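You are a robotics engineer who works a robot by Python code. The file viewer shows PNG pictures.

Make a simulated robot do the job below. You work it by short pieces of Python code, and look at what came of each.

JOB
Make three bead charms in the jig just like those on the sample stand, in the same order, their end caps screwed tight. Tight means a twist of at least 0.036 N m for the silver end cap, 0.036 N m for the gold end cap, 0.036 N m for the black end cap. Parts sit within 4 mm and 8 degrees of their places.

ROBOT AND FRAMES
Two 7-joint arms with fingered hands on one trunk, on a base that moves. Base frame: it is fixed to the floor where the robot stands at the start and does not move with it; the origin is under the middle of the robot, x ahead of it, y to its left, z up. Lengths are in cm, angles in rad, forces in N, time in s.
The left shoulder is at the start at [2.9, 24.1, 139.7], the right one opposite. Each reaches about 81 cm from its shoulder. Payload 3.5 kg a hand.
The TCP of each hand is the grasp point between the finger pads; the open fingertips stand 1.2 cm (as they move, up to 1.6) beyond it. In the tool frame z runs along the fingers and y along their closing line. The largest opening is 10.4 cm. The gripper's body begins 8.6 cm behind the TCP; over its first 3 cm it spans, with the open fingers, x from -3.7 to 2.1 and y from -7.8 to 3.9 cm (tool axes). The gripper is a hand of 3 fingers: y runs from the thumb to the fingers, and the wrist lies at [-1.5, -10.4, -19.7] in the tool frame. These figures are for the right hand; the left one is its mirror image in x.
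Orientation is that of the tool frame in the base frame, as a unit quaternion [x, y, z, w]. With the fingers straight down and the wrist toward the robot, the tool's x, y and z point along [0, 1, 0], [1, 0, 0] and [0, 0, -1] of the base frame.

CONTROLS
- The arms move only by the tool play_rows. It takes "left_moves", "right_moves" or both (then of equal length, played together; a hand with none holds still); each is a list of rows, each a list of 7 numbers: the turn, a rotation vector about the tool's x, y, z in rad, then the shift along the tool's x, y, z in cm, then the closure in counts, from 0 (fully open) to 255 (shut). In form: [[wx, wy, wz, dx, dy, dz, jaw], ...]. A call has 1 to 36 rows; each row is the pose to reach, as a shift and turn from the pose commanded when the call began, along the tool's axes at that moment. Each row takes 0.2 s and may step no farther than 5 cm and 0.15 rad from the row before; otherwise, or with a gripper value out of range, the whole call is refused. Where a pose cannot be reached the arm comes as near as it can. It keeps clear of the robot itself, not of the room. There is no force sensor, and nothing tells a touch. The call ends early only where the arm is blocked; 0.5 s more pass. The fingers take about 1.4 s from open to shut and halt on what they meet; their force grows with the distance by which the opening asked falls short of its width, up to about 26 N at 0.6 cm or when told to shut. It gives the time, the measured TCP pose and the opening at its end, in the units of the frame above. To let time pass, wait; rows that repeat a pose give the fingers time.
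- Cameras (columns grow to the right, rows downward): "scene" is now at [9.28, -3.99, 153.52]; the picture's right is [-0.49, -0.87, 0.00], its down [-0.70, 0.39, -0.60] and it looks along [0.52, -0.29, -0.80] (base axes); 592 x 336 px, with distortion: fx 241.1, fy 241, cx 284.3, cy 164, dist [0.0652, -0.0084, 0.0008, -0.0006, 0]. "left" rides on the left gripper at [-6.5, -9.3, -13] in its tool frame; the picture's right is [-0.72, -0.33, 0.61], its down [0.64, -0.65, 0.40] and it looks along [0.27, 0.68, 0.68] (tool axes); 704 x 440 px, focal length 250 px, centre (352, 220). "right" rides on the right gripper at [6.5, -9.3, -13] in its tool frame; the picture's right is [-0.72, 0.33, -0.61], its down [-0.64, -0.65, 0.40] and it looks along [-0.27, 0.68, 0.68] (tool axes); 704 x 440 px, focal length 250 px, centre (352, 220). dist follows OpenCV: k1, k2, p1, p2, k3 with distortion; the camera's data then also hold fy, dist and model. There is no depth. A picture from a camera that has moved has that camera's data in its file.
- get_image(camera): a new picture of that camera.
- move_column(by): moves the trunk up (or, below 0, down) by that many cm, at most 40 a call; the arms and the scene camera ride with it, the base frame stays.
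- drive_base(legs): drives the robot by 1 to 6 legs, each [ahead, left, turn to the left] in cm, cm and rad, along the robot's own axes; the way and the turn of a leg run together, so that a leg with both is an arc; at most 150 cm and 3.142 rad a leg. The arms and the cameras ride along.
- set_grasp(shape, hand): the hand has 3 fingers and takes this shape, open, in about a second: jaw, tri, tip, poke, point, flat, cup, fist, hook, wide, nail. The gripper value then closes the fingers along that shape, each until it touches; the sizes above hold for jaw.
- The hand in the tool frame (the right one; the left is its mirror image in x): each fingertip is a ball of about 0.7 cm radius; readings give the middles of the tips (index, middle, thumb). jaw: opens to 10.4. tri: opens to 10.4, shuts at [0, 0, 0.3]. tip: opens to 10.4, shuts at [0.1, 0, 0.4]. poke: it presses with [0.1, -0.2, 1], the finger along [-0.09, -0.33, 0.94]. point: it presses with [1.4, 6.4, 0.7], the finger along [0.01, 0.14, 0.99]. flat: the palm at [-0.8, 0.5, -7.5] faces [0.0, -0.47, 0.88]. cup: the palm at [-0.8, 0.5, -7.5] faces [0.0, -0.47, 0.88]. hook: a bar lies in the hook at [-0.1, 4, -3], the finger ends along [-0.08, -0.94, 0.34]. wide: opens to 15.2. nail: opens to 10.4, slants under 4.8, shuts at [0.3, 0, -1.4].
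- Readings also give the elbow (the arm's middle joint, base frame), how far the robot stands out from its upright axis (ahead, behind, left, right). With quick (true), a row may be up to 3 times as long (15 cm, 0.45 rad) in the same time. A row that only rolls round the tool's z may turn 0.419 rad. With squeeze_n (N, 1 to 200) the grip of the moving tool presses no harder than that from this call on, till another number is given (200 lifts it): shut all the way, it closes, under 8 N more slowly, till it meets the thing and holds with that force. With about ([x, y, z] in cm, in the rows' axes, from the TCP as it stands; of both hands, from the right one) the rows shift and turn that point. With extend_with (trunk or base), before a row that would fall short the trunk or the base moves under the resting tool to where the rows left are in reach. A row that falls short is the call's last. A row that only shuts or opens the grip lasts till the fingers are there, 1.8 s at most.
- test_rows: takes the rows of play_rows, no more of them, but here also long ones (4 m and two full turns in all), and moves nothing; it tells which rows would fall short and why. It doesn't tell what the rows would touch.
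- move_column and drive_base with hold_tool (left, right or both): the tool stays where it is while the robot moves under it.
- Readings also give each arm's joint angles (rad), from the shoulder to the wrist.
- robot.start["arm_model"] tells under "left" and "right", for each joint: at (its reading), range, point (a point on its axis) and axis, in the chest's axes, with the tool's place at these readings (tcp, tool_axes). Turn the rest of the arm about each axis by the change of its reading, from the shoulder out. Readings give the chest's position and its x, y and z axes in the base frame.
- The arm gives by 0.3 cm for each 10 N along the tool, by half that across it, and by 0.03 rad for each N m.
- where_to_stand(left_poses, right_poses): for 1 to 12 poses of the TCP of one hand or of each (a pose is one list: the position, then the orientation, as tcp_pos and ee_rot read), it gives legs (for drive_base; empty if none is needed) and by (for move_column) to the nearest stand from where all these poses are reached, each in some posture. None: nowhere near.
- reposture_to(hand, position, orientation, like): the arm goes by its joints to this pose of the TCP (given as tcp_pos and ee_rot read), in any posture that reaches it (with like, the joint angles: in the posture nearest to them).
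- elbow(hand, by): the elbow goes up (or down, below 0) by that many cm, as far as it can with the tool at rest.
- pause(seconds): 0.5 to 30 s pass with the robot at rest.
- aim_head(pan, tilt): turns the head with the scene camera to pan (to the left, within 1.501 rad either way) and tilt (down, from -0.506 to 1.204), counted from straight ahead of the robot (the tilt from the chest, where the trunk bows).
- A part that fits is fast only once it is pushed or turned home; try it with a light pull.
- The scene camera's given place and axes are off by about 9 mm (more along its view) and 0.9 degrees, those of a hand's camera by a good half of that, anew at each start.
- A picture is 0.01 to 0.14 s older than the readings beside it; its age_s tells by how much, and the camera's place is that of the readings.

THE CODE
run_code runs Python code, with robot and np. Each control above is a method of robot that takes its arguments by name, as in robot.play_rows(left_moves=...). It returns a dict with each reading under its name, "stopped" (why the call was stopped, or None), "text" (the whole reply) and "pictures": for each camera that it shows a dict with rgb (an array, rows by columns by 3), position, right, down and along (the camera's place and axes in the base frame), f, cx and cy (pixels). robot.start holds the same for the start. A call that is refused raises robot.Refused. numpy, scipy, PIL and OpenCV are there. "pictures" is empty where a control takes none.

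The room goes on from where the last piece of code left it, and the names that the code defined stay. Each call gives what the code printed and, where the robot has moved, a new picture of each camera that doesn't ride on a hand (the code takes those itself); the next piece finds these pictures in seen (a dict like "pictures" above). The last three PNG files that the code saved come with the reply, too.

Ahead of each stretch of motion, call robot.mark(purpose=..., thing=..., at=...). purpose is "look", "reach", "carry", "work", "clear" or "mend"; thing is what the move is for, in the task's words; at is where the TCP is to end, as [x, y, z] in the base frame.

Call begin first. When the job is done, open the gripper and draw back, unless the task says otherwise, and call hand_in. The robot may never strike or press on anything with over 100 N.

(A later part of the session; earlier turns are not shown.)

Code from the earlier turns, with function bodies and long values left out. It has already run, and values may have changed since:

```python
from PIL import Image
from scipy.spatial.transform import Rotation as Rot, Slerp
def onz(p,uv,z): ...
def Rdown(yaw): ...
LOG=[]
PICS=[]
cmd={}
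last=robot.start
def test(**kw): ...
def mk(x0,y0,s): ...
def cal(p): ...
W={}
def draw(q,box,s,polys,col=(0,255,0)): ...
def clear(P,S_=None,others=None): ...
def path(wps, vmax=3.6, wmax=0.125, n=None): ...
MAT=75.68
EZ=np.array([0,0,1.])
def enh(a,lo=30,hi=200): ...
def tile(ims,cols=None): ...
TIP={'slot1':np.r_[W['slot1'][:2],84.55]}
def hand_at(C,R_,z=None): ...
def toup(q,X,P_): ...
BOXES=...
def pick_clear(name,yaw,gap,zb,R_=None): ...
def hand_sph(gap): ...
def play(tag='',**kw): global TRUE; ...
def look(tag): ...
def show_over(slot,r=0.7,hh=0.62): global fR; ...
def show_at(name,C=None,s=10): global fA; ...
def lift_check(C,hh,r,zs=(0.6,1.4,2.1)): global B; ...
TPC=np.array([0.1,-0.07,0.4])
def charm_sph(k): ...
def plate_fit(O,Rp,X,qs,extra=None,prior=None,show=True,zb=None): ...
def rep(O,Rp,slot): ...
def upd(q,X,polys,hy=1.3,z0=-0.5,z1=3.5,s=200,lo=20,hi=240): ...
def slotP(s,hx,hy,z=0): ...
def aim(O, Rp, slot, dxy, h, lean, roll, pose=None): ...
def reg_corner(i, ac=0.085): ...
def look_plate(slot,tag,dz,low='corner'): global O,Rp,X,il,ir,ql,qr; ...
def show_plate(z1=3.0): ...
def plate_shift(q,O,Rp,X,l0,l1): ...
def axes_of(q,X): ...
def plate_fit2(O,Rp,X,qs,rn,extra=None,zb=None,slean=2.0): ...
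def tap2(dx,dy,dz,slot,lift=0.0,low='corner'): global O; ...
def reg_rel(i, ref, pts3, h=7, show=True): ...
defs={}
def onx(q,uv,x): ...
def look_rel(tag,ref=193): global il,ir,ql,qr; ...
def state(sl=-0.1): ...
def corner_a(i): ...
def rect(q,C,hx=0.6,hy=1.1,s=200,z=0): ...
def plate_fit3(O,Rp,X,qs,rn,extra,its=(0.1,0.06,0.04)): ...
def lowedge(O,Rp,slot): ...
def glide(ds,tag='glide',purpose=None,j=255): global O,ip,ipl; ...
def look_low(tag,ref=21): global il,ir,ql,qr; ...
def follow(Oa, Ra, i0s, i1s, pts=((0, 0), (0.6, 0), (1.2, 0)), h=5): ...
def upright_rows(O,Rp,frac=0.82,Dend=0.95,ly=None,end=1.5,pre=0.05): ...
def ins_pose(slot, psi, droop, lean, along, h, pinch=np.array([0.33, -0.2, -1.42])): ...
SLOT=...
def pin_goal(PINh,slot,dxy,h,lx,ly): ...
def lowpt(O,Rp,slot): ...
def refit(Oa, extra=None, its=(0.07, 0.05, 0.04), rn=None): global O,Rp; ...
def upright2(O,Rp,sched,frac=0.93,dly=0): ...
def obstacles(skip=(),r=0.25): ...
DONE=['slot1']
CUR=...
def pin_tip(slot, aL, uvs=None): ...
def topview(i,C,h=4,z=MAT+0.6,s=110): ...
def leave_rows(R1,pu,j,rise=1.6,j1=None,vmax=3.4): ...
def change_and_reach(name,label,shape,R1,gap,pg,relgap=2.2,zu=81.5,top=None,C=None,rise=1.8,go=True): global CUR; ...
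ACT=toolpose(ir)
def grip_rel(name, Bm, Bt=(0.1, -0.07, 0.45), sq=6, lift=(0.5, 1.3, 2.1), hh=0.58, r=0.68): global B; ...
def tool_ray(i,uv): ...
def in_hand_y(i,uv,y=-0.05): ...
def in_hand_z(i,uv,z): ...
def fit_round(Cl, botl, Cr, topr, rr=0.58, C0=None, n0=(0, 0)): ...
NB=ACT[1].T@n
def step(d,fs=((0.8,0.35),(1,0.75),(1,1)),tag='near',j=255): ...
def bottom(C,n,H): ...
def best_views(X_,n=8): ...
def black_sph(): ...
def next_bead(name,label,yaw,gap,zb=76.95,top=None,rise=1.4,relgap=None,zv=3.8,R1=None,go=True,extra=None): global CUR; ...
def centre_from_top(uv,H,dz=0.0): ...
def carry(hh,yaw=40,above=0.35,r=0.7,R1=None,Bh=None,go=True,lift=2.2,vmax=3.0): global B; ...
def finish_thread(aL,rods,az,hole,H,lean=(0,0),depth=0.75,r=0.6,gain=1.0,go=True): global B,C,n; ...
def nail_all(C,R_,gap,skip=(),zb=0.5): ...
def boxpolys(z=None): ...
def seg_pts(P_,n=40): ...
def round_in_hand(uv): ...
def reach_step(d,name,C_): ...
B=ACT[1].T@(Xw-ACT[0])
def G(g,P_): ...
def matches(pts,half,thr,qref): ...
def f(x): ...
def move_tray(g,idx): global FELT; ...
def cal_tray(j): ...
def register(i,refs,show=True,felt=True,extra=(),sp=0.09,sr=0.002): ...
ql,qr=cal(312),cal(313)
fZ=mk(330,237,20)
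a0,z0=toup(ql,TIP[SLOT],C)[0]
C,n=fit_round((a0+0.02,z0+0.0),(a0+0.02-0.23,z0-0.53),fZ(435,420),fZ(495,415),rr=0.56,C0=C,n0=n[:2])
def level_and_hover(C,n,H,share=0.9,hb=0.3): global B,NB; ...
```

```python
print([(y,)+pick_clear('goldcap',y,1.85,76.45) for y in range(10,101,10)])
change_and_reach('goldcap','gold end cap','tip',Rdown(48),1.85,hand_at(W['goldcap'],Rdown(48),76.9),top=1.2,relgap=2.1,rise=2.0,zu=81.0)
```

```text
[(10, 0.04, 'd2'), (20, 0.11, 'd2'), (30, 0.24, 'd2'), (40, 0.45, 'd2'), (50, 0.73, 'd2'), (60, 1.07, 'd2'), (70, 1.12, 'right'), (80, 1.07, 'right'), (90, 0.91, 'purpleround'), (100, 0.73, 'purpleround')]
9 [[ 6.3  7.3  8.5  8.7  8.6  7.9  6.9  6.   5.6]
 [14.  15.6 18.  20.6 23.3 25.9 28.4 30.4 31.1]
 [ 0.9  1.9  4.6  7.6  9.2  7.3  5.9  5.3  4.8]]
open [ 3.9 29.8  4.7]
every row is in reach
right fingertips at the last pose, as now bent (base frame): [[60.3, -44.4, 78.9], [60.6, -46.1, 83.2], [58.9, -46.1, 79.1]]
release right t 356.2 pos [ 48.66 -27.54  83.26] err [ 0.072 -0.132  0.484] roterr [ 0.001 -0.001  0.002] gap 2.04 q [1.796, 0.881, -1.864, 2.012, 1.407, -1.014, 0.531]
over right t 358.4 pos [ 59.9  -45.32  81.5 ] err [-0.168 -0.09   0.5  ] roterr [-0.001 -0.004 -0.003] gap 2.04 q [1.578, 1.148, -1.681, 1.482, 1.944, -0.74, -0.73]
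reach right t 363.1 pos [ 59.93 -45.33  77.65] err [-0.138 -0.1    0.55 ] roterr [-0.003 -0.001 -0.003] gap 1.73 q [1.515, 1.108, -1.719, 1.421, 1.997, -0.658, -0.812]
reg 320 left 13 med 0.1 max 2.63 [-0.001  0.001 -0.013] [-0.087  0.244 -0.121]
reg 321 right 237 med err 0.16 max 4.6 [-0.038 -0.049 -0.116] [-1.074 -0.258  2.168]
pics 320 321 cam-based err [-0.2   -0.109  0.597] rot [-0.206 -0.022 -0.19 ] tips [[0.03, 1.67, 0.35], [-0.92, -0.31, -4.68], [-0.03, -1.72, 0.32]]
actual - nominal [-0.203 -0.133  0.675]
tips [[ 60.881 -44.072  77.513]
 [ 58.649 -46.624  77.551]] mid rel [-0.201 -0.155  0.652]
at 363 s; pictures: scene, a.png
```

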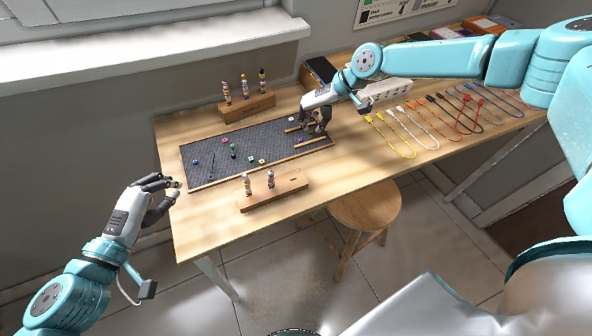

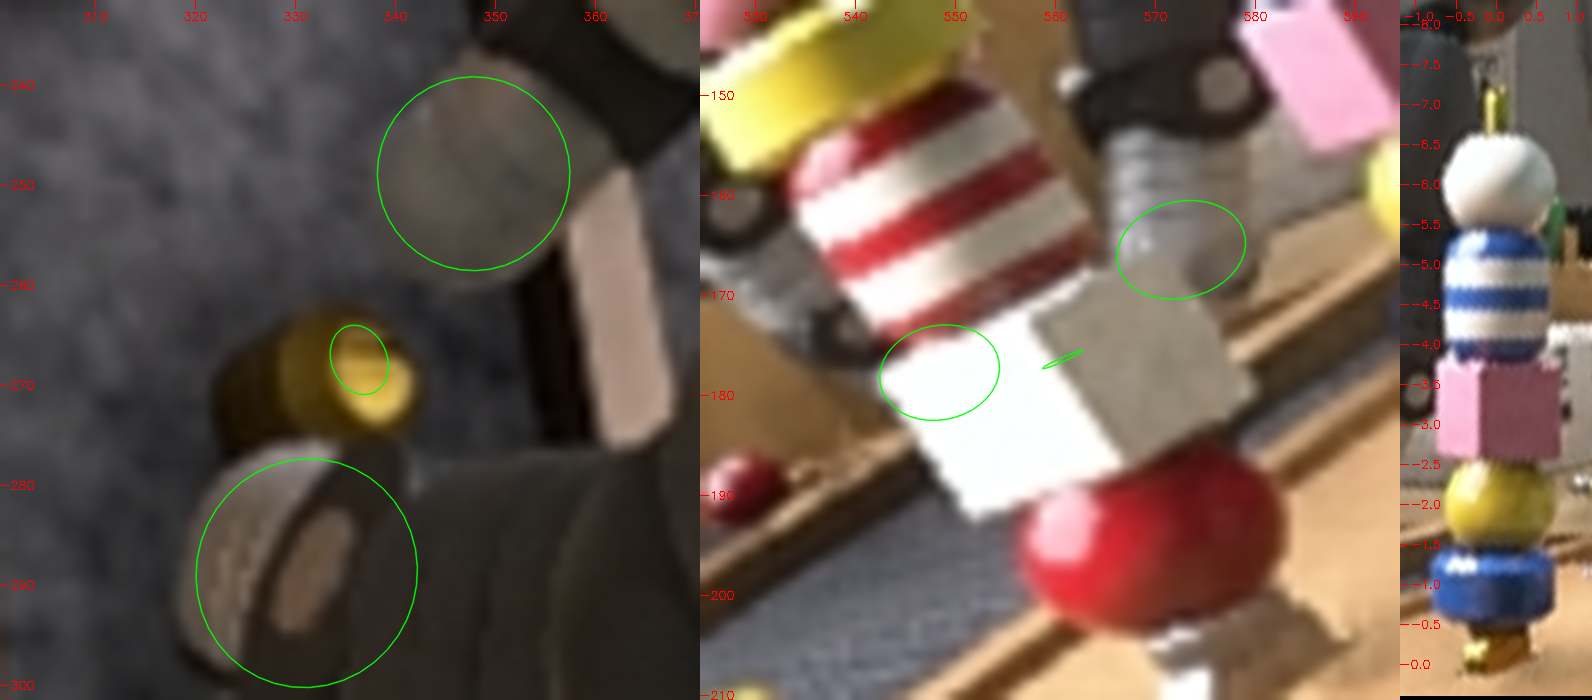

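```python
import inspect
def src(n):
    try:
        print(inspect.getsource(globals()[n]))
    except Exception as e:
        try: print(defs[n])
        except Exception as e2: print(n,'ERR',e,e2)
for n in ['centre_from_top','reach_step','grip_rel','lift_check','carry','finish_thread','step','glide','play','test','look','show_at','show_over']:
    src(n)
```

```text
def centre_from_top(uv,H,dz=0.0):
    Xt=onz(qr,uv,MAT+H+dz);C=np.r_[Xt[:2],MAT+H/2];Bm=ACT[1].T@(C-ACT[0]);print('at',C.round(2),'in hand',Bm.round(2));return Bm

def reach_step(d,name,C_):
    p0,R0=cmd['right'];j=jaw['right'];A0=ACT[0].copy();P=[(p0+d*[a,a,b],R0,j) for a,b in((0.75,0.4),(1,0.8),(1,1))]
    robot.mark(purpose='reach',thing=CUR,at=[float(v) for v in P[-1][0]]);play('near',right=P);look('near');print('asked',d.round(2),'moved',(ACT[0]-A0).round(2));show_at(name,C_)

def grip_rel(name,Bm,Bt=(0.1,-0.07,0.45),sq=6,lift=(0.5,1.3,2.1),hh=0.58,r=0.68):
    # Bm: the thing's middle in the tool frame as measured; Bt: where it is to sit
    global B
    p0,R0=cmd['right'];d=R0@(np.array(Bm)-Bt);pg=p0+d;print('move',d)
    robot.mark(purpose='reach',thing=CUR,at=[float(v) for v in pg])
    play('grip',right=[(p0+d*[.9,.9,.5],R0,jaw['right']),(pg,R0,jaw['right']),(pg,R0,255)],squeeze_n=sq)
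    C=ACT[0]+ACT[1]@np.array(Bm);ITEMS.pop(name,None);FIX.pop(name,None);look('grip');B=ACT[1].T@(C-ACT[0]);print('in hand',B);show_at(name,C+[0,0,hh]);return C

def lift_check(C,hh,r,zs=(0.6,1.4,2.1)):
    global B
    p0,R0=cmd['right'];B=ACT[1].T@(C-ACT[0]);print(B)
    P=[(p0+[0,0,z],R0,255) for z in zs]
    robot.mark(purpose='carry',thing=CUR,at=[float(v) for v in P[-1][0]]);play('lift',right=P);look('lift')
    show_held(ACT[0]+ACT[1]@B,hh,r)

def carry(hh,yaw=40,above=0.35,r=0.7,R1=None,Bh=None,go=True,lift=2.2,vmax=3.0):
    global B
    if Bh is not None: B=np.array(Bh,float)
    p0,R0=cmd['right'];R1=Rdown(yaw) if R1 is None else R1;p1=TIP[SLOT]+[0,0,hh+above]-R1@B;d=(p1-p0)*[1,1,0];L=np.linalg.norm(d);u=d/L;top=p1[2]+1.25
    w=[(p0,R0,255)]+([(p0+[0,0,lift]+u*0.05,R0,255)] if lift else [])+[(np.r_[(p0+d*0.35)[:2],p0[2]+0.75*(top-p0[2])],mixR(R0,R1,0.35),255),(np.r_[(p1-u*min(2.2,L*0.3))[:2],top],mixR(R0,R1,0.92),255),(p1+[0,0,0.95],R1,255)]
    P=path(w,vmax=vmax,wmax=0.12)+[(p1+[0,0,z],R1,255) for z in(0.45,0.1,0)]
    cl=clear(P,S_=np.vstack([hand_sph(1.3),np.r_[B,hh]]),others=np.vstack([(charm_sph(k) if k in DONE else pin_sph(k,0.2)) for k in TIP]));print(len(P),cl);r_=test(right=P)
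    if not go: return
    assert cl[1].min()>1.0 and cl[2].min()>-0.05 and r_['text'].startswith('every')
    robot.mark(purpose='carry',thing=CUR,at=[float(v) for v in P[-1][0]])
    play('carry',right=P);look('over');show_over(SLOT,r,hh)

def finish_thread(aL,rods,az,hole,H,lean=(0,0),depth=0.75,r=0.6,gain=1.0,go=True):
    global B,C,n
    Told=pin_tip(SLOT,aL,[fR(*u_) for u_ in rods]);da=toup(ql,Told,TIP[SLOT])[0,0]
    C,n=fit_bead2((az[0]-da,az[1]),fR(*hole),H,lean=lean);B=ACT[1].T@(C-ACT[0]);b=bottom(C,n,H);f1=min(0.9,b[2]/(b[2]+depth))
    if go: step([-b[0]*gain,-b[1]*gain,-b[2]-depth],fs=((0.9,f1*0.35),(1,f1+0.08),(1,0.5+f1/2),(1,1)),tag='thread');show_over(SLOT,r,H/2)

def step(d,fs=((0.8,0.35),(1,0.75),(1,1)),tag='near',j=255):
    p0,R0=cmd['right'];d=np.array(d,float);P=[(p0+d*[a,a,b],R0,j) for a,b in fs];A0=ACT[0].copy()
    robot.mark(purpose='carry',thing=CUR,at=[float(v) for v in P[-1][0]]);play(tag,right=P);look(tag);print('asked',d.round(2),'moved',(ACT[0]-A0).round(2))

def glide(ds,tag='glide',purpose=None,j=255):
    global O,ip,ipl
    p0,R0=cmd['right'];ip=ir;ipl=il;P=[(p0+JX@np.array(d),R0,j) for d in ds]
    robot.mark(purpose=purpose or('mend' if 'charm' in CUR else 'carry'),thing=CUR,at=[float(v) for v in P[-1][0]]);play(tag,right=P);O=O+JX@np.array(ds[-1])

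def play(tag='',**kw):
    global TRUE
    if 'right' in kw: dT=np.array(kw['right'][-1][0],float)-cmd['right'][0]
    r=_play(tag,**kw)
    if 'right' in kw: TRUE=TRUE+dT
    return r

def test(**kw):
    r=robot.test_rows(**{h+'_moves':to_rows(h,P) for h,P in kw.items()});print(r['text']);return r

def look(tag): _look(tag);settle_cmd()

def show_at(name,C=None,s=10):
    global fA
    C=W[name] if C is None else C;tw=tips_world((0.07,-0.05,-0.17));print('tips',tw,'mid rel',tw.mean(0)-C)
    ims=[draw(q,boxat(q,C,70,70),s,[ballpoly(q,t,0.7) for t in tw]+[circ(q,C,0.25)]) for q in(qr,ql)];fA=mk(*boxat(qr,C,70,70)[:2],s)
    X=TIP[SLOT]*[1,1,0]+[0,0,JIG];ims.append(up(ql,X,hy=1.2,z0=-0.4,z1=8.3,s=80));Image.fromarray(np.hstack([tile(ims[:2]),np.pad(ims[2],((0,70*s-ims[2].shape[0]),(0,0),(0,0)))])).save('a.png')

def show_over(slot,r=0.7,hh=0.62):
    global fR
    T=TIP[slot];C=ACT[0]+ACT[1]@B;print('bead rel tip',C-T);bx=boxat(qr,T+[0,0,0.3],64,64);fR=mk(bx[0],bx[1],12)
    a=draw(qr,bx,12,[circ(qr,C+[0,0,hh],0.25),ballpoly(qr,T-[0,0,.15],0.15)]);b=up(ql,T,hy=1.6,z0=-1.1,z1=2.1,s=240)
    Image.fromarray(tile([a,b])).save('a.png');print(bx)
at 363 s; pictures: none, as the robot has not moved
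```

```python
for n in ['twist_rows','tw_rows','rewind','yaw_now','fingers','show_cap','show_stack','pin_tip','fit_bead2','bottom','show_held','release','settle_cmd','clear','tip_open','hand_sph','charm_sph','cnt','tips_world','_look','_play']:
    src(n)
print(TPC)
Bm=centre_from_top(fA(372,382),1.2)
```

```text
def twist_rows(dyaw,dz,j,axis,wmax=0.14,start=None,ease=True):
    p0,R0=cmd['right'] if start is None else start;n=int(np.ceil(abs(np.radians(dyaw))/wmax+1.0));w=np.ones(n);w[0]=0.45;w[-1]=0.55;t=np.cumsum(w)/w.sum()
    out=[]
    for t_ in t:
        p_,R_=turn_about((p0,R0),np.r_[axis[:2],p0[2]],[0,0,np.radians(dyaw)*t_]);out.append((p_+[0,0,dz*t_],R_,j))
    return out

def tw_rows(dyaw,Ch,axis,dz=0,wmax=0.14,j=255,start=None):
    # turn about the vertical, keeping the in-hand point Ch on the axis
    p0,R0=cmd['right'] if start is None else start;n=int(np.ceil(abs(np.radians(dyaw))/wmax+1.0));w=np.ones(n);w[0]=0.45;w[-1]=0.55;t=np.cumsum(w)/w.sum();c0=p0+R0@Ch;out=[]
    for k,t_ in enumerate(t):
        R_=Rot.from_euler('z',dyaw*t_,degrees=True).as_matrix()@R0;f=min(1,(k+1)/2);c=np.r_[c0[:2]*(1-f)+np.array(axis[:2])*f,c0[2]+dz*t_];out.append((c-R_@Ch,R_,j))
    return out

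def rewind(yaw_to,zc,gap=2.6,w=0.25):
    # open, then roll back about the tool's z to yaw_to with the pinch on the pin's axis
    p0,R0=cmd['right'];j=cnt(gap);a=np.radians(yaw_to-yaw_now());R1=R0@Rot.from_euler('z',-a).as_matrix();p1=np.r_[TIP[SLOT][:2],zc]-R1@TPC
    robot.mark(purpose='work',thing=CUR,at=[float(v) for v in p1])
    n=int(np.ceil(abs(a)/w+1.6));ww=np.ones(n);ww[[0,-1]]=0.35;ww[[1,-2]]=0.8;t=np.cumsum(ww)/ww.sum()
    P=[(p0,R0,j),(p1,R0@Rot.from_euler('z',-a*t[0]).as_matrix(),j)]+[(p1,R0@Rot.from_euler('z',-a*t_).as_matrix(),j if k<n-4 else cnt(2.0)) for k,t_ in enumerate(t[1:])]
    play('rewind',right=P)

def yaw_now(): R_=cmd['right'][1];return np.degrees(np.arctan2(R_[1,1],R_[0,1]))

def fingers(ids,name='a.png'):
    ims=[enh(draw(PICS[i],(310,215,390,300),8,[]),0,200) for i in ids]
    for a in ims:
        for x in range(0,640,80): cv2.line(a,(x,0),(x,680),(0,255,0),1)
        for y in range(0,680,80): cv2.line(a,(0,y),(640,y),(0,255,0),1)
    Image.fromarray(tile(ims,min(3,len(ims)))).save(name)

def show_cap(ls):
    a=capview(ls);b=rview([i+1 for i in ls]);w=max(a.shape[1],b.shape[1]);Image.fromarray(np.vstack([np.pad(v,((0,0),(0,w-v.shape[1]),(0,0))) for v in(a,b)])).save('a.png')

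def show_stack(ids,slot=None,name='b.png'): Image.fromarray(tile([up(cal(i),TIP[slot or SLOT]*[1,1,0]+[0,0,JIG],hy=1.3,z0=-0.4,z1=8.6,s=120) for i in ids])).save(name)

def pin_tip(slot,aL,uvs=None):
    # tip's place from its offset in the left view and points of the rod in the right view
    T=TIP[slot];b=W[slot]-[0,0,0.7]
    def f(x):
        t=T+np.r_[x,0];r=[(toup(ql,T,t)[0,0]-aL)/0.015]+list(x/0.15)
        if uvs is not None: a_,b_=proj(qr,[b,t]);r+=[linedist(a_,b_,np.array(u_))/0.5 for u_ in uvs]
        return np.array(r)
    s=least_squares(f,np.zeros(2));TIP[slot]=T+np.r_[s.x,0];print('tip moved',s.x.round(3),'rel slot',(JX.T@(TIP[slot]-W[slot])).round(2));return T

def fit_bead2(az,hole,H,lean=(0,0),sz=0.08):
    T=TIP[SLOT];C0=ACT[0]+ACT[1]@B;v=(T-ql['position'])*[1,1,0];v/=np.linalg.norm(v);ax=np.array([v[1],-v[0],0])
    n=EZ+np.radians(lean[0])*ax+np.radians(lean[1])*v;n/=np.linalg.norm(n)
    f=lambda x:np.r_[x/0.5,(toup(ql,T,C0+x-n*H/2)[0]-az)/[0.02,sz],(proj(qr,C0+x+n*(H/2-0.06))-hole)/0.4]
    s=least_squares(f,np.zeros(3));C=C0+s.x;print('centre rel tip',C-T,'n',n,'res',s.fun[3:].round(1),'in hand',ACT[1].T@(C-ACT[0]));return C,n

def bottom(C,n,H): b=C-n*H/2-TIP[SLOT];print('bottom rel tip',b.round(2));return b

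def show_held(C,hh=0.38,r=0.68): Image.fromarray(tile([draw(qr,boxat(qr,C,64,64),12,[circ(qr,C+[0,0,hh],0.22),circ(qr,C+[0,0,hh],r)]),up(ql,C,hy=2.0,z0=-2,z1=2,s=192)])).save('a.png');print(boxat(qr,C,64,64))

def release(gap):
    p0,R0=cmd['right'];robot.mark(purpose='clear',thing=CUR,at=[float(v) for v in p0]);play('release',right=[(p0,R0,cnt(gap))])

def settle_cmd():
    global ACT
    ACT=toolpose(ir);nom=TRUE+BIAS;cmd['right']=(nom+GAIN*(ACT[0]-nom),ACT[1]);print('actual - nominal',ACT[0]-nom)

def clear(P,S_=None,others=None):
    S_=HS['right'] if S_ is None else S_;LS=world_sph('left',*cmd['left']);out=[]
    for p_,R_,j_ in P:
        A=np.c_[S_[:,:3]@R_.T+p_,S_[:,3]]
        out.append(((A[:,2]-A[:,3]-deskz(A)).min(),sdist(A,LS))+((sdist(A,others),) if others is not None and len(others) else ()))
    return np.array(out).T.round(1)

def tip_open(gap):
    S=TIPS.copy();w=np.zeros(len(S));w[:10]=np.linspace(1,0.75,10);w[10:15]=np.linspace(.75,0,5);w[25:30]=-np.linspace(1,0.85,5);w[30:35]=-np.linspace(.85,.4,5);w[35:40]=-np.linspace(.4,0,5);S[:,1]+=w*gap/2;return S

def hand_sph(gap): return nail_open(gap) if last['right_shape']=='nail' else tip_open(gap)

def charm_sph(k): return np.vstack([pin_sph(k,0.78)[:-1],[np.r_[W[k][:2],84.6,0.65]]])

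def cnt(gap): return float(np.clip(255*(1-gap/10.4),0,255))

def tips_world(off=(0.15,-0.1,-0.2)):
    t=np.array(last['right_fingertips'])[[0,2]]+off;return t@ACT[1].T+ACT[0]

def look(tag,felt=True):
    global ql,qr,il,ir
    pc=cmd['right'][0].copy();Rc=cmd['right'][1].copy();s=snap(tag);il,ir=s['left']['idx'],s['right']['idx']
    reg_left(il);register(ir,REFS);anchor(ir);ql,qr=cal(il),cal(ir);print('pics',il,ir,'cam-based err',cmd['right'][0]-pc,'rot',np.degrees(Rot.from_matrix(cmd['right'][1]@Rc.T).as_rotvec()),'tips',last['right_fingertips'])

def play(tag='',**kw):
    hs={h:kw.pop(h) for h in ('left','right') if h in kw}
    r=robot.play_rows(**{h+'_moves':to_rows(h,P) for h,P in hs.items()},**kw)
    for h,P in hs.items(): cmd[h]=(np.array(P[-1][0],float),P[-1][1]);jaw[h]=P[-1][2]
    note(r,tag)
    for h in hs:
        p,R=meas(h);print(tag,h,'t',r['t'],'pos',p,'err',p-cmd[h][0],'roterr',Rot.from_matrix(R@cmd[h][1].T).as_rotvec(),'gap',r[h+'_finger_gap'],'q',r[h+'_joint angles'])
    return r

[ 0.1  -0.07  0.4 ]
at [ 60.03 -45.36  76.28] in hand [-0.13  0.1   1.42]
at 363 s; pictures: none, as the robot has not moved
```

View /tmp/a.png

```text
The path /tmp/a.png does not exist. Please provide a valid path.
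```

```python
import os;print(os.getcwd())
C=ACT[0]+ACT[1]@Bm
show_at('goldcap',C+[0,0,0.6])
print(last['right_fingertips'],cmd['right'][0],ACT[0])
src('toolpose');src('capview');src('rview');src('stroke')
```

```text
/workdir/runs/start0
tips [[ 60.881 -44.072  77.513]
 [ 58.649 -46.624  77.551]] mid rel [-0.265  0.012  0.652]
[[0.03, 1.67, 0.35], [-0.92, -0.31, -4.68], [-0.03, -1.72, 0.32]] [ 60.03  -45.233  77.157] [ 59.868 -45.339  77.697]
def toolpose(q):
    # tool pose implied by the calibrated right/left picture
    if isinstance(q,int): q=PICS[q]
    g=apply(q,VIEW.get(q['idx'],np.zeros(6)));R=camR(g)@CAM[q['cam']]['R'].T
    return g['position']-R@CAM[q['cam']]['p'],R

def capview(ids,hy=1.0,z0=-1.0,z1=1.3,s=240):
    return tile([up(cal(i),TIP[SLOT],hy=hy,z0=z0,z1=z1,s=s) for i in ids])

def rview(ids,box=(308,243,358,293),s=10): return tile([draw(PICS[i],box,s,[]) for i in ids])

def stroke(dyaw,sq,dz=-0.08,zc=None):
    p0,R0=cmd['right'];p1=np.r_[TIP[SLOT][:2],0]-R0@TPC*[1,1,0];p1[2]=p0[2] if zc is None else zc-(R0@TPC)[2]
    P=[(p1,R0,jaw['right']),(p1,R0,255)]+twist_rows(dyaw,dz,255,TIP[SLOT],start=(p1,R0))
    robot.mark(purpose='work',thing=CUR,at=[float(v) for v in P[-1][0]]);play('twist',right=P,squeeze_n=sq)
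at 363 s; pictures: a.png
```

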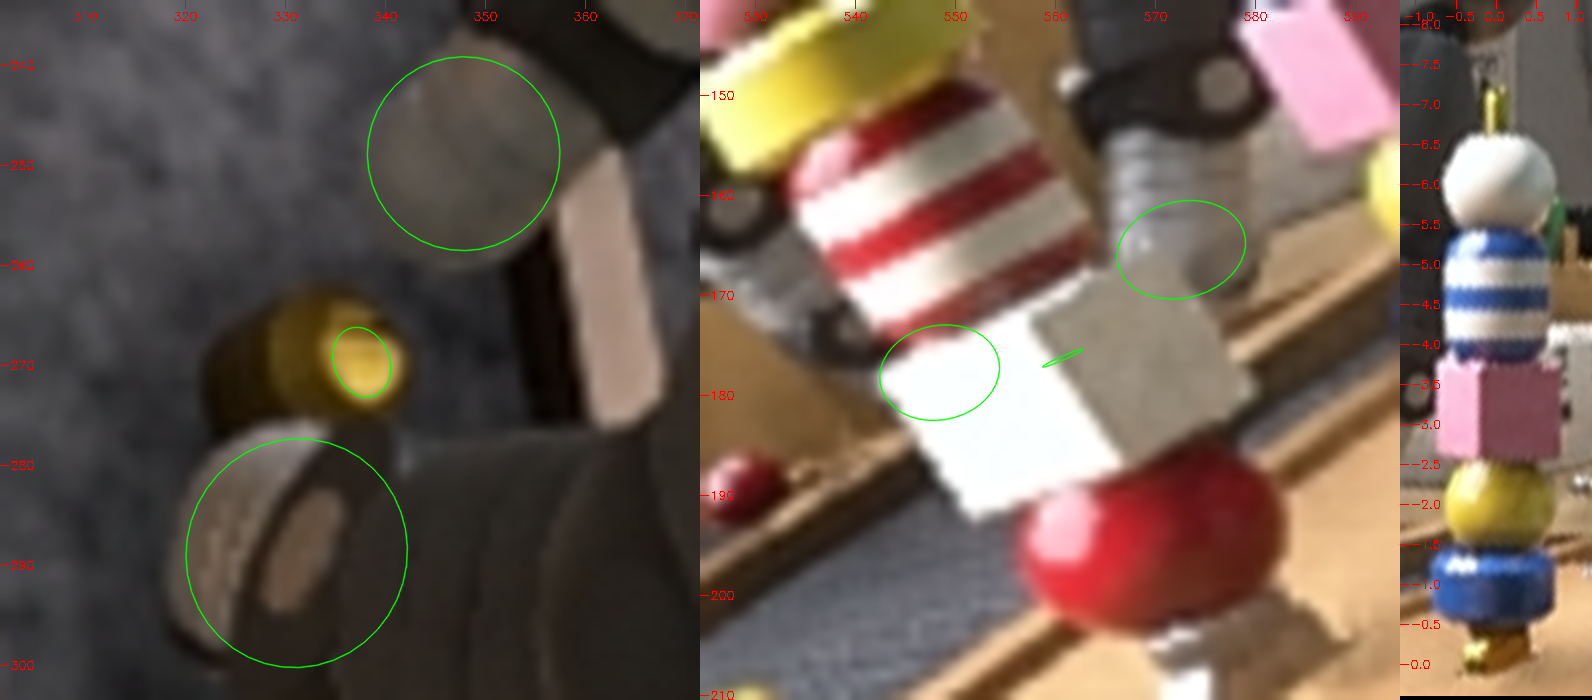

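```python
R0=cmd['right'][1];d=R0@(Bm-[0.08,-0.05,0.4]);d[2]+=0.45
reach_step(d,'goldcap',C+[0,0,0.6])
```

```text
near right t 363.8 pos [ 60.12 -45.32  77.02] err [-0.165 -0.051  0.43 ] roterr [ 0.001 -0.001 -0.   ] gap 1.73 q [1.499, 1.094, -1.714, 1.401, 2.005, -0.651, -0.829]
reg 322 left 14 med 0.09 max 0.34 [-0.004 -0.01  -0.023] [-0.273  0.154 -0.109]
reg 323 right 229 med err 0.13 max 2.99 [-0.113 -0.049  0.032] [ 0.978 -1.61   0.936]
pics 322 323 cam-based err [-0.205 -0.017  0.52 ] rot [-0.024 -0.059  0.063] tips [[0.03, 1.67, 0.35], [-0.92, -0.31, -4.68], [-0.03, -1.72, 0.32]]
actual - nominal [-0.246 -0.044  0.655]
asked [ 0.26 -0.04 -0.57] moved [ 0.21  0.05 -0.59]
tips [[ 61.093 -44.019  76.926]
 [ 58.863 -46.573  76.963]] mid rel [-0.052  0.064  0.065]
at 364 s; pictures: scene, a.png
```

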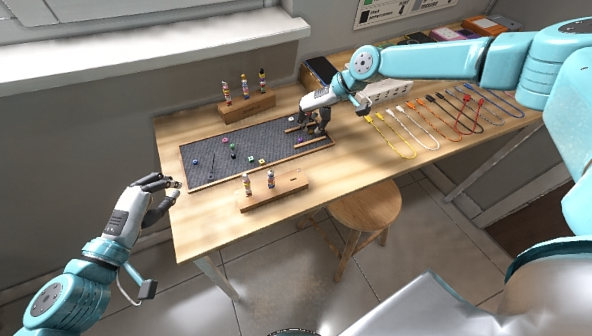

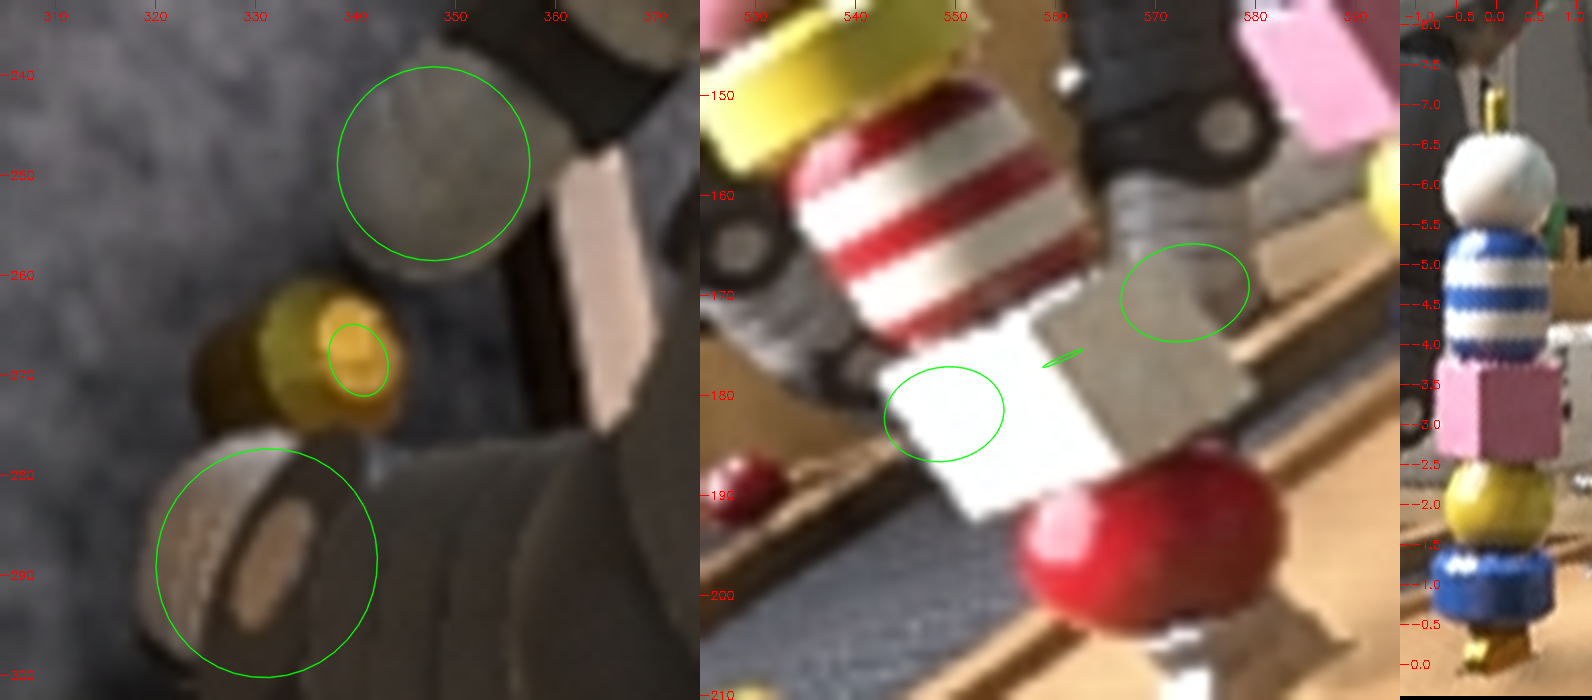

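```python
Bm=centre_from_top(fA(352,342),1.2)
print(ACT[0], ACT[1]@(Bm-[0.08,-0.05,0.4]))
q1=cal(321);print(onz(q1,[337.2,269.2],MAT+1.2))
print(W['goldcap'])
```

```text
at [ 60.01 -45.23  76.28] in hand [ 0.09 -0.    0.83]
[ 60.08  -45.287  77.11 ] [ 0.022  0.04  -0.429]
[ 59.997 -45.321  76.88 ]
[ 59.967 -45.193  76.309]
at 364 s; pictures: none, as the robot has not moved
```

```python
C=grip_rel('goldcap',Bm,Bt=(0.08,-0.03,0.4),sq=5)
print(last['right_finger_gap'],last['right_fingertips'])
```

```text
move [ 0.008  0.025 -0.429]
grip right t 365.7 pos [ 60.38 -45.26  76.81] err [ 0.095 -0.034  0.654] roterr [ 0.002 -0.004 -0.001] gap 0.56 q [1.487, 1.084, -1.707, 1.386, 2.012, -0.646, -0.84]
reg 324 left 13 med 0.08 max 0.45 [ 0.    -0.024 -0.031] [-0.317 -0.251  0.544]
reg 325 right 219 med err 0.14 max 3.12 [-0.041 -0.01  -0.151] [-0.032 -1.889  0.435]
pics 324 325 cam-based err [0.055 0.049 0.63 ] rot [ 0.141 -0.192 -0.056] tips [[0.08, 0.86, 0.46], [-0.97, -0.43, -5.15], [-0.05, -1.34, 0.29]]
actual - nominal [0.006 0.041 0.761]
in hand [ 0.211 -0.264  0.505]
tips [[ 60.774 -44.477  76.497]
 [ 59.392 -46.194  76.663]] mid rel [ 0.074 -0.104 -0.28 ]
0.56 [[0.08, 0.86, 0.46], [-0.97, -0.43, -5.15], [-0.05, -1.34, 0.29]]
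at 366 s; pictures: scene, a.png
```

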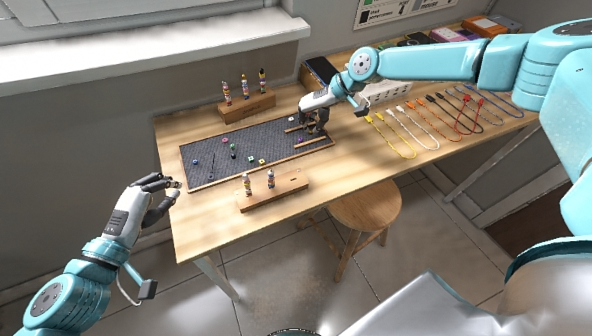

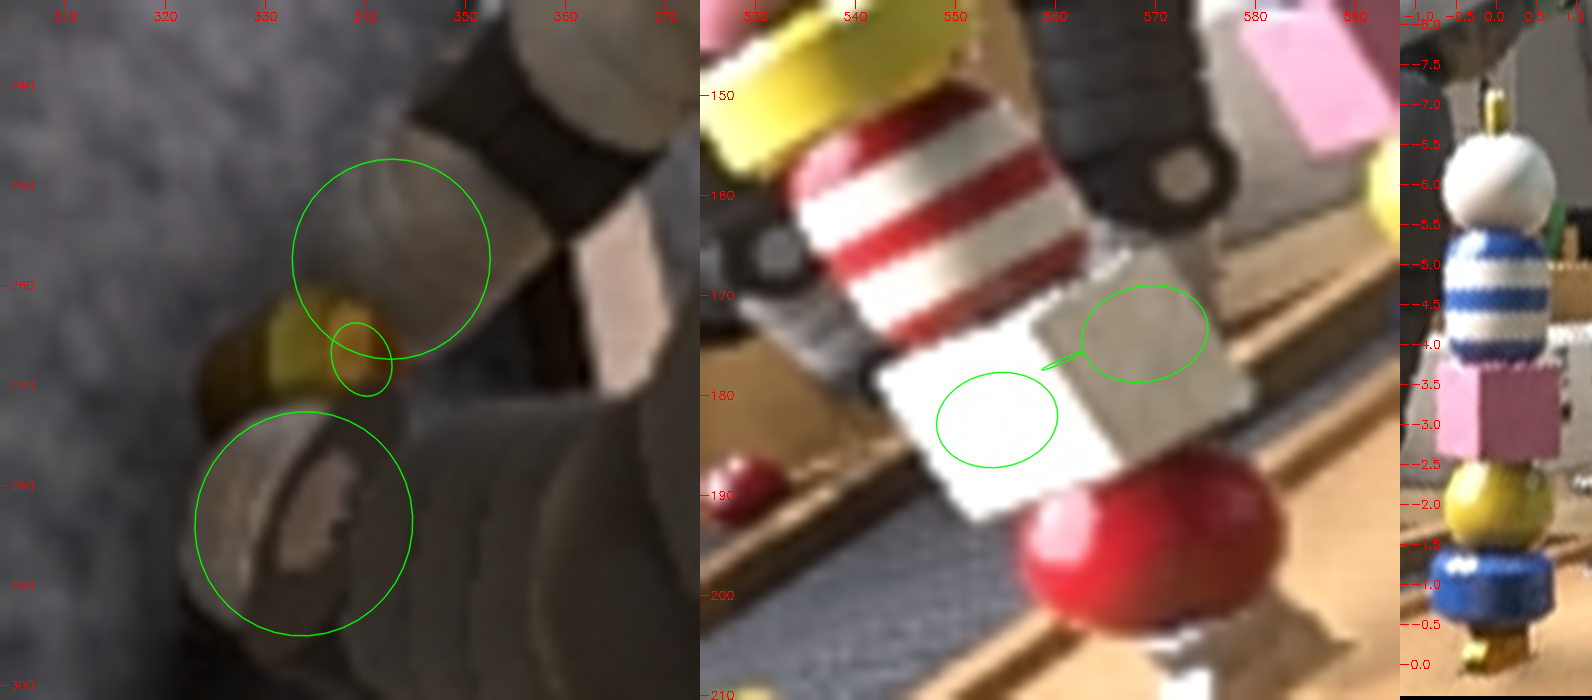

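```python
ims=[enh(draw(PICS[i],(295,225,385,310),10,[]),0,160) for i in (323,325)]
Image.fromarray(tile(ims)).save('a.png')
print(BOXES)
print({k:v.round(1) for k,v in W.items()})
print([ (l['tag'],l.get('right_finger_gap'),l.get('right_fingertips')) for l in LOG if 'tag' in l][-3:] if 'LOG' in globals() else 'nolog')
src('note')
```

```text
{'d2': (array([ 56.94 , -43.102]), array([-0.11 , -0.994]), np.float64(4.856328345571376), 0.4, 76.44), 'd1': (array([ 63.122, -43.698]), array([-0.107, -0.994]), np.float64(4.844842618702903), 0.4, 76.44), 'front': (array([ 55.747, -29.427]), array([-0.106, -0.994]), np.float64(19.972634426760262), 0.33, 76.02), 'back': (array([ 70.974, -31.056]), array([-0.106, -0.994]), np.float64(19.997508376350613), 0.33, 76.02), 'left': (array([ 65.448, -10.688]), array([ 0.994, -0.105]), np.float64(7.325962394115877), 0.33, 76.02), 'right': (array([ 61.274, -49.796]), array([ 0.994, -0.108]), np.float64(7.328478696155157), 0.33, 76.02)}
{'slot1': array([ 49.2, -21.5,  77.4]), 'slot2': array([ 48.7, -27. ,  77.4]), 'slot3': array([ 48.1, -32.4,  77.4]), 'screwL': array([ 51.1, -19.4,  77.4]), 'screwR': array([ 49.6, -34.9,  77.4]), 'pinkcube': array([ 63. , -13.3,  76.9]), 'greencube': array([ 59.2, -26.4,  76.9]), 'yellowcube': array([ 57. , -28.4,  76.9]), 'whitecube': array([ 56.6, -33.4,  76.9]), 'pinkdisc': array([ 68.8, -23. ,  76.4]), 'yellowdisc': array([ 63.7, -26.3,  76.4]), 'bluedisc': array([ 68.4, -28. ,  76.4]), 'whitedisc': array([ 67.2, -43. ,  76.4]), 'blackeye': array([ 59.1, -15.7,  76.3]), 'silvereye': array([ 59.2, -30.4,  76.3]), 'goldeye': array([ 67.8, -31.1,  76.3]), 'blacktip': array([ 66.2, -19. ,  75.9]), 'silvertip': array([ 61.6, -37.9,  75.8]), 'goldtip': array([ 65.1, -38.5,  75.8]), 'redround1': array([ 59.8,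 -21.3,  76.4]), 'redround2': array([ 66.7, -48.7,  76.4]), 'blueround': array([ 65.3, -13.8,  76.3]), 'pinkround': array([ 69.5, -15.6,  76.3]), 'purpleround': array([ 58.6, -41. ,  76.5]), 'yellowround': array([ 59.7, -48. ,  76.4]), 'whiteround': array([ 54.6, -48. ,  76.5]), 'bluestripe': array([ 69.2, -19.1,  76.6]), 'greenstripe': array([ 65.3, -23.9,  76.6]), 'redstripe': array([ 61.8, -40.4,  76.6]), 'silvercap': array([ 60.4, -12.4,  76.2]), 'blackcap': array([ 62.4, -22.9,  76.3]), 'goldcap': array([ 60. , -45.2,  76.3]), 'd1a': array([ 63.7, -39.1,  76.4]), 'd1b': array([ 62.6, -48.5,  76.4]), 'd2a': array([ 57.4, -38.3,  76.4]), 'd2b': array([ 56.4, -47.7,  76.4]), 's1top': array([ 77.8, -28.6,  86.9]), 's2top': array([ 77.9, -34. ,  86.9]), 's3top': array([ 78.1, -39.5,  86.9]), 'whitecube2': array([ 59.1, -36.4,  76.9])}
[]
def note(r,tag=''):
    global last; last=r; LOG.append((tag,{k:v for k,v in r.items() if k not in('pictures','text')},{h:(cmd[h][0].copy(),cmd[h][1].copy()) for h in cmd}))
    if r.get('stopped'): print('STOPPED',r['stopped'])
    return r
at 366 s; pictures: a.png
```

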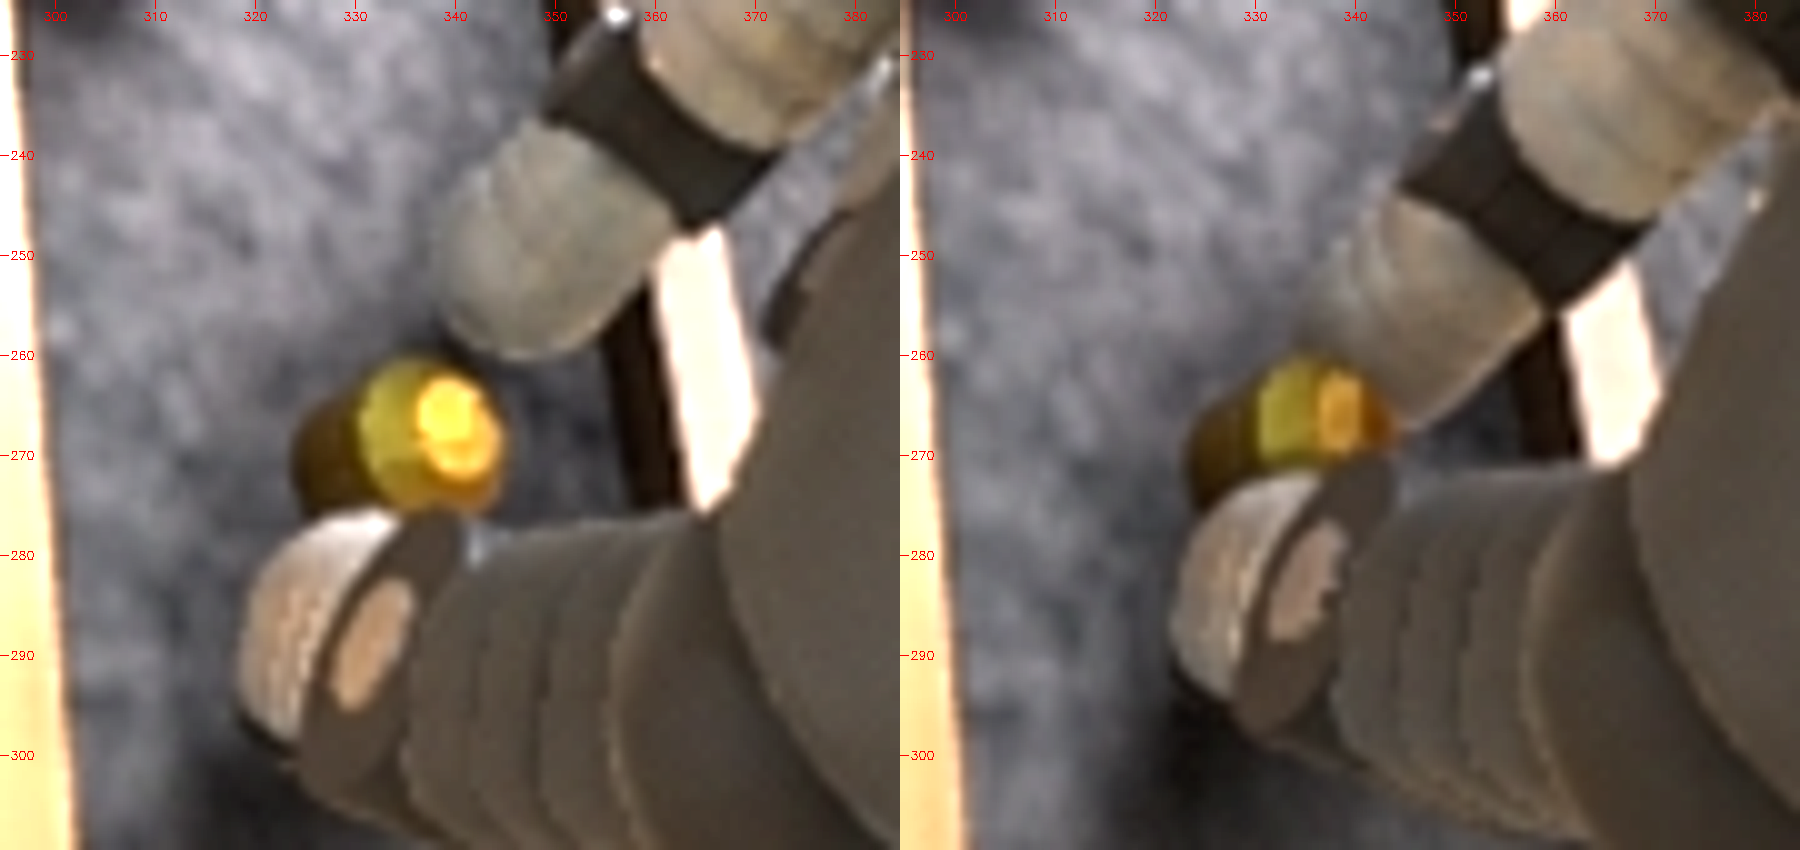

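```python
for i,(tag,r,c) in enumerate(LOG):
    if tag in('grip','lift','twist','carry') or 'tw' in tag: print(i,tag,r.get('t'),r.get('right_shape'),r.get('right_finger_gap'),r.get('right_fingertips'))
```

```text
8 lift 16.2 nail 0.02 [[0.41, 0.52, -1.34], [-0.85, -0.27, -5.61], [0.27, -0.76, -1.5]]
18 grip 36.1 tip 0.0 [[0.17, 0.47, 0.35], [-0.93, -0.38, -5.67], [-0.09, -0.39, 0.2]]
27 lift 50.4 nail 0.02 [[0.4, 0.47, -1.29], [-0.82, -0.26, -5.72], [0.3, -0.78, -1.5]]
41 grip 70.0 tip 0.57 [[0.13, 1.3, 0.52], [-0.89, -0.3, -4.69], [-0.07, -1.17, 0.33]]
42 carry 72.0 tip 0.81 [[0.08, 1.14, 0.38], [-0.87, -0.35, -5.8], [-0.07, -1.17, 0.33]]
46 grip 79.0 tip 0.63 [[0.01, 1.03, 0.44], [-0.82, -0.26, -5.24], [0.0, -1.3, 0.35]]
47 carry 81.5 tip 0.53 [[0.01, 1.03, 0.44], [-0.8, -0.19, -5.78], [0.13, -1.18, 0.35]]
51 grip 88.7 tip 0.69 [[0.11, 1.13, 0.34], [-0.92, -0.27, -5.27], [0.01, -1.21, 0.26]]
52 carry 91.4 tip 0.69 [[0.11, 1.13, 0.34], [-0.86, -0.19, -5.8], [0.01, -1.21, 0.26]]
56 grip 98.1 tip 0.85 [[0.02, 1.29, 0.46], [-0.87, -0.44, -4.9], [0.02, -1.13, 0.28]]
57 lift 99.3 tip 0.0 [[0.14, 0.82, 0.39], [-0.92, -0.41, -4.87], [0.04, -0.65, 0.22]]
61 grip 108.4 nail 1.41 [[0.21, 1.23, -1.44], [-0.82, -0.44, -4.63], [0.15, -1.58, -1.53]]
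62 lift 109.4 nail 1.02 [[0.25, 1.2, -1.28], [-0.89, -0.36, -5.55], [0.32, -1.39, -1.5]]
63 carry 112.8 nail 1.02 [[0.25, 1.2, -1.28], [-0.89, -0.32, -5.73], [0.32, -1.39, -1.5]]
69 grip 123.3 tip 0.88 [[0.13, 1.22, 0.38], [-0.89, -0.36, -4.91], [0.05, -1.18, 0.34]]
70 carry 125.8 tip 0.68 [[-0.03, 1.16, 0.41], [-0.78, -0.26, -5.84], [-0.04, -1.02, 0.35]]
74 grip 132.2 tip 0.38 [[0.09, 1.09, 0.53], [-0.89, -0.47, -4.85], [-0.06, -1.13, 0.21]]
75 lift 133.2 tip 0.37 [[0.13, 0.97, 0.34], [-0.9, -0.3, -5.48], [0.05, -1.14, 0.38]]
76 carry 135.5 tip 0.46 [[0.11, 1.07, 0.6], [-0.9, -0.3, -5.48], [0.15, -1.16, 0.3]]
79 twist 140.1 tip 0.41 [[0.11, 1.07, 0.6], [-0.91, -0.39, -5.28], [0.03, -1.17, 0.4]]
81 twist 149.7 tip 0.66 [[0.23, 1.05, 0.39], [-0.89, -0.13, -5.91], [0.07, -1.03, 0.27]]
83 twist 158.9 tip 0.77 [[0.06, 0.97, 0.36], [-0.84, -0.24, -5.82], [0.13, -1.17, 0.2]]
87 twist 169.9 tip 0.0 [[0.27, -0.38, 0.15], [-0.83, -0.21, -5.88], [-0.66, 0.47, -0.2]]
95 grip 189.3 tri 0.31 [[0.97, 0.73, 0.44], [-0.91, 0.99, 0.35], [0.14, -0.96, 0.36]]
96 twist 191.6 tri 0.0 [[0.79, 0.29, 0.33], [-0.88, 0.11, 0.11], [0.13, 0.12, 0.08]]
101 grip 201.0 tip 0.34 [[0.15, 0.98, 0.47], [-0.94, -0.3, -5.2], [0.02, -1.17, 0.26]]
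102 lift 202.6 tip 0.33 [[0.15, 0.98, 0.47], [-0.88, -0.21, -5.87], [0.03, -1.08, 0.23]]
104 lift 207.2 tip 0.79 [[0.18, 0.99, 0.43], [-0.76, -0.34, -5.65], [0.02, -1.42, 0.38]]
108 grip 224.1 nail 0.82 [[0.35, 1.05, -1.41], [-0.89, -0.42, -5.29], [0.36, -1.21, -1.62]]
109 lift 225.3 nail 0.69 [[0.42, 0.98, -1.27], [-0.88, -0.27, -5.89], [0.38, -1.34, -1.53]]
133 lift 263.7 nail 0.01 [[0.41, 0.35, -1.37], [-0.86, -0.34, -5.74], [0.31, -0.87, -1.61]]
141 grip 279.2 nail 1.01 [[0.29, 1.22, -1.36], [-0.87, -0.41, -5.17], [0.3, -1.38, -1.53]]
142 lift 280.2 nail 1.0 [[0.29, 1.22, -1.36], [-0.91, -0.43, -5.7], [0.3, -1.38, -1.53]]
143 carry 282.7 nail 1.0 [[0.29, 1.22, -1.36], [-0.91, -0.43, -5.7], [0.3, -1.38, -1.53]]
149 grip 293.9 tip 0.71 [[0.14, 1.09, 0.36], [-0.88, -0.32, -5.1], [0.02, -1.17, 0.32]]
150 lift 294.9 tip 0.57 [[0.11, 1.02, 0.48], [-0.75, -0.14, -5.78], [0.02, -1.17, 0.32]]
152 grip 298.7 tip 0.53 [[0.09, 0.97, 0.55], [-0.9, -0.33, -5.24], [-0.05, -1.4, 0.32]]
153 lift 299.7 tip 0.53 [[0.09, 0.97, 0.55], [-0.84, -0.35, -5.71], [-0.05, -1.4, 0.32]]
154 carry 302.4 tip 0.57 [[0.09, 0.97, 0.55], [-0.84, -0.35, -5.71], [0.02, -1.36, 0.34]]
161 grip 313.8 tip 1.18 [[0.1, 1.11, 0.32], [-0.87, -0.38, -4.96], [0.01, -1.19, 0.26]]
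162 carry 316.9 tip 0.89 [[0.15, 1.08, 0.36], [-0.84, -0.32, -5.89], [0.11, -1.19, 0.22]]
166 grip 324.0 tip 0.06 [[0.07, 1.03, 0.45], [-0.92, -0.32, -5.3], [0.07, -1.34, 0.34]]
167 lift 325.0 tip 0.18 [[0.07, 1.03, 0.45], [-0.92, -0.32, -5.3], [0.07, -1.34, 0.34]]
168 carry 327.7 tip 0.02 [[0.07, 1.03, 0.45], [-0.93, -0.37, -5.41], [0.07, -1.34, 0.34]]
173 grip 335.7 tip 0.7 [[0.14, 1.17, 0.45], [-0.83, -0.3, -5.24], [0.0, -1.1, 0.28]]
174 lift 336.9 tip 0.0 [[0.06, 0.69, 0.41], [-0.89, -0.4, -4.81], [-0.08, -0.68, 0.3]]
178 grip 344.7 nail 1.46 [[0.24, 1.21, -1.51], [-0.92, -0.32, -4.98], [0.25, -1.64, -1.49]]
180 lift 348.8 nail 0.79 [[0.32, 0.98, -1.41], [-0.88, -0.23, -5.68], [0.16, -1.31, -1.56]]
181 carry 351.8 nail 0.72 [[0.37, 0.95, -1.4], [-0.88, -0.23, -5.68], [0.29, -1.22, -1.64]]
189 grip 365.7 tip 0.56 [[0.08, 0.86, 0.46], [-0.97, -0.43, -5.15], [-0.05, -1.34, 0.29]]
at 366 s; pictures: none, as the robot has not moved
```

```python
lift_check(C,0.6,0.6)
```

```text
[ 0.211 -0.264  0.505]
lift right t 366.7 pos [ 60.32 -45.27  78.46] err [-0.015 -0.061  0.182] roterr [-0.004  0.002 -0.   ] gap 0.53 q [1.525, 1.107, -1.703, 1.426, 1.979, -0.679, -0.789]
reg 326 left 12 med 0.07 max 0.4 [-0.028 -0.017 -0.039] [-0.241 -0.162  0.526]
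reg 327 right 250 med err 0.16 max 4.64 [ 0.018  0.012 -0.107] [-1.112 -0.732 -0.796]
pics 326 327 cam-based err [-0.092  0.064  0.293] rot [-0.205  0.174  0.041] tips [[0.06, 0.95, 0.48], [-0.82, -0.47, -5.33], [0.02, -1.36, 0.38]]
actual - nominal [-0.091  0.072  0.446]
(302, 237, 366, 301)
at 367 s; pictures: scene, a.png
```

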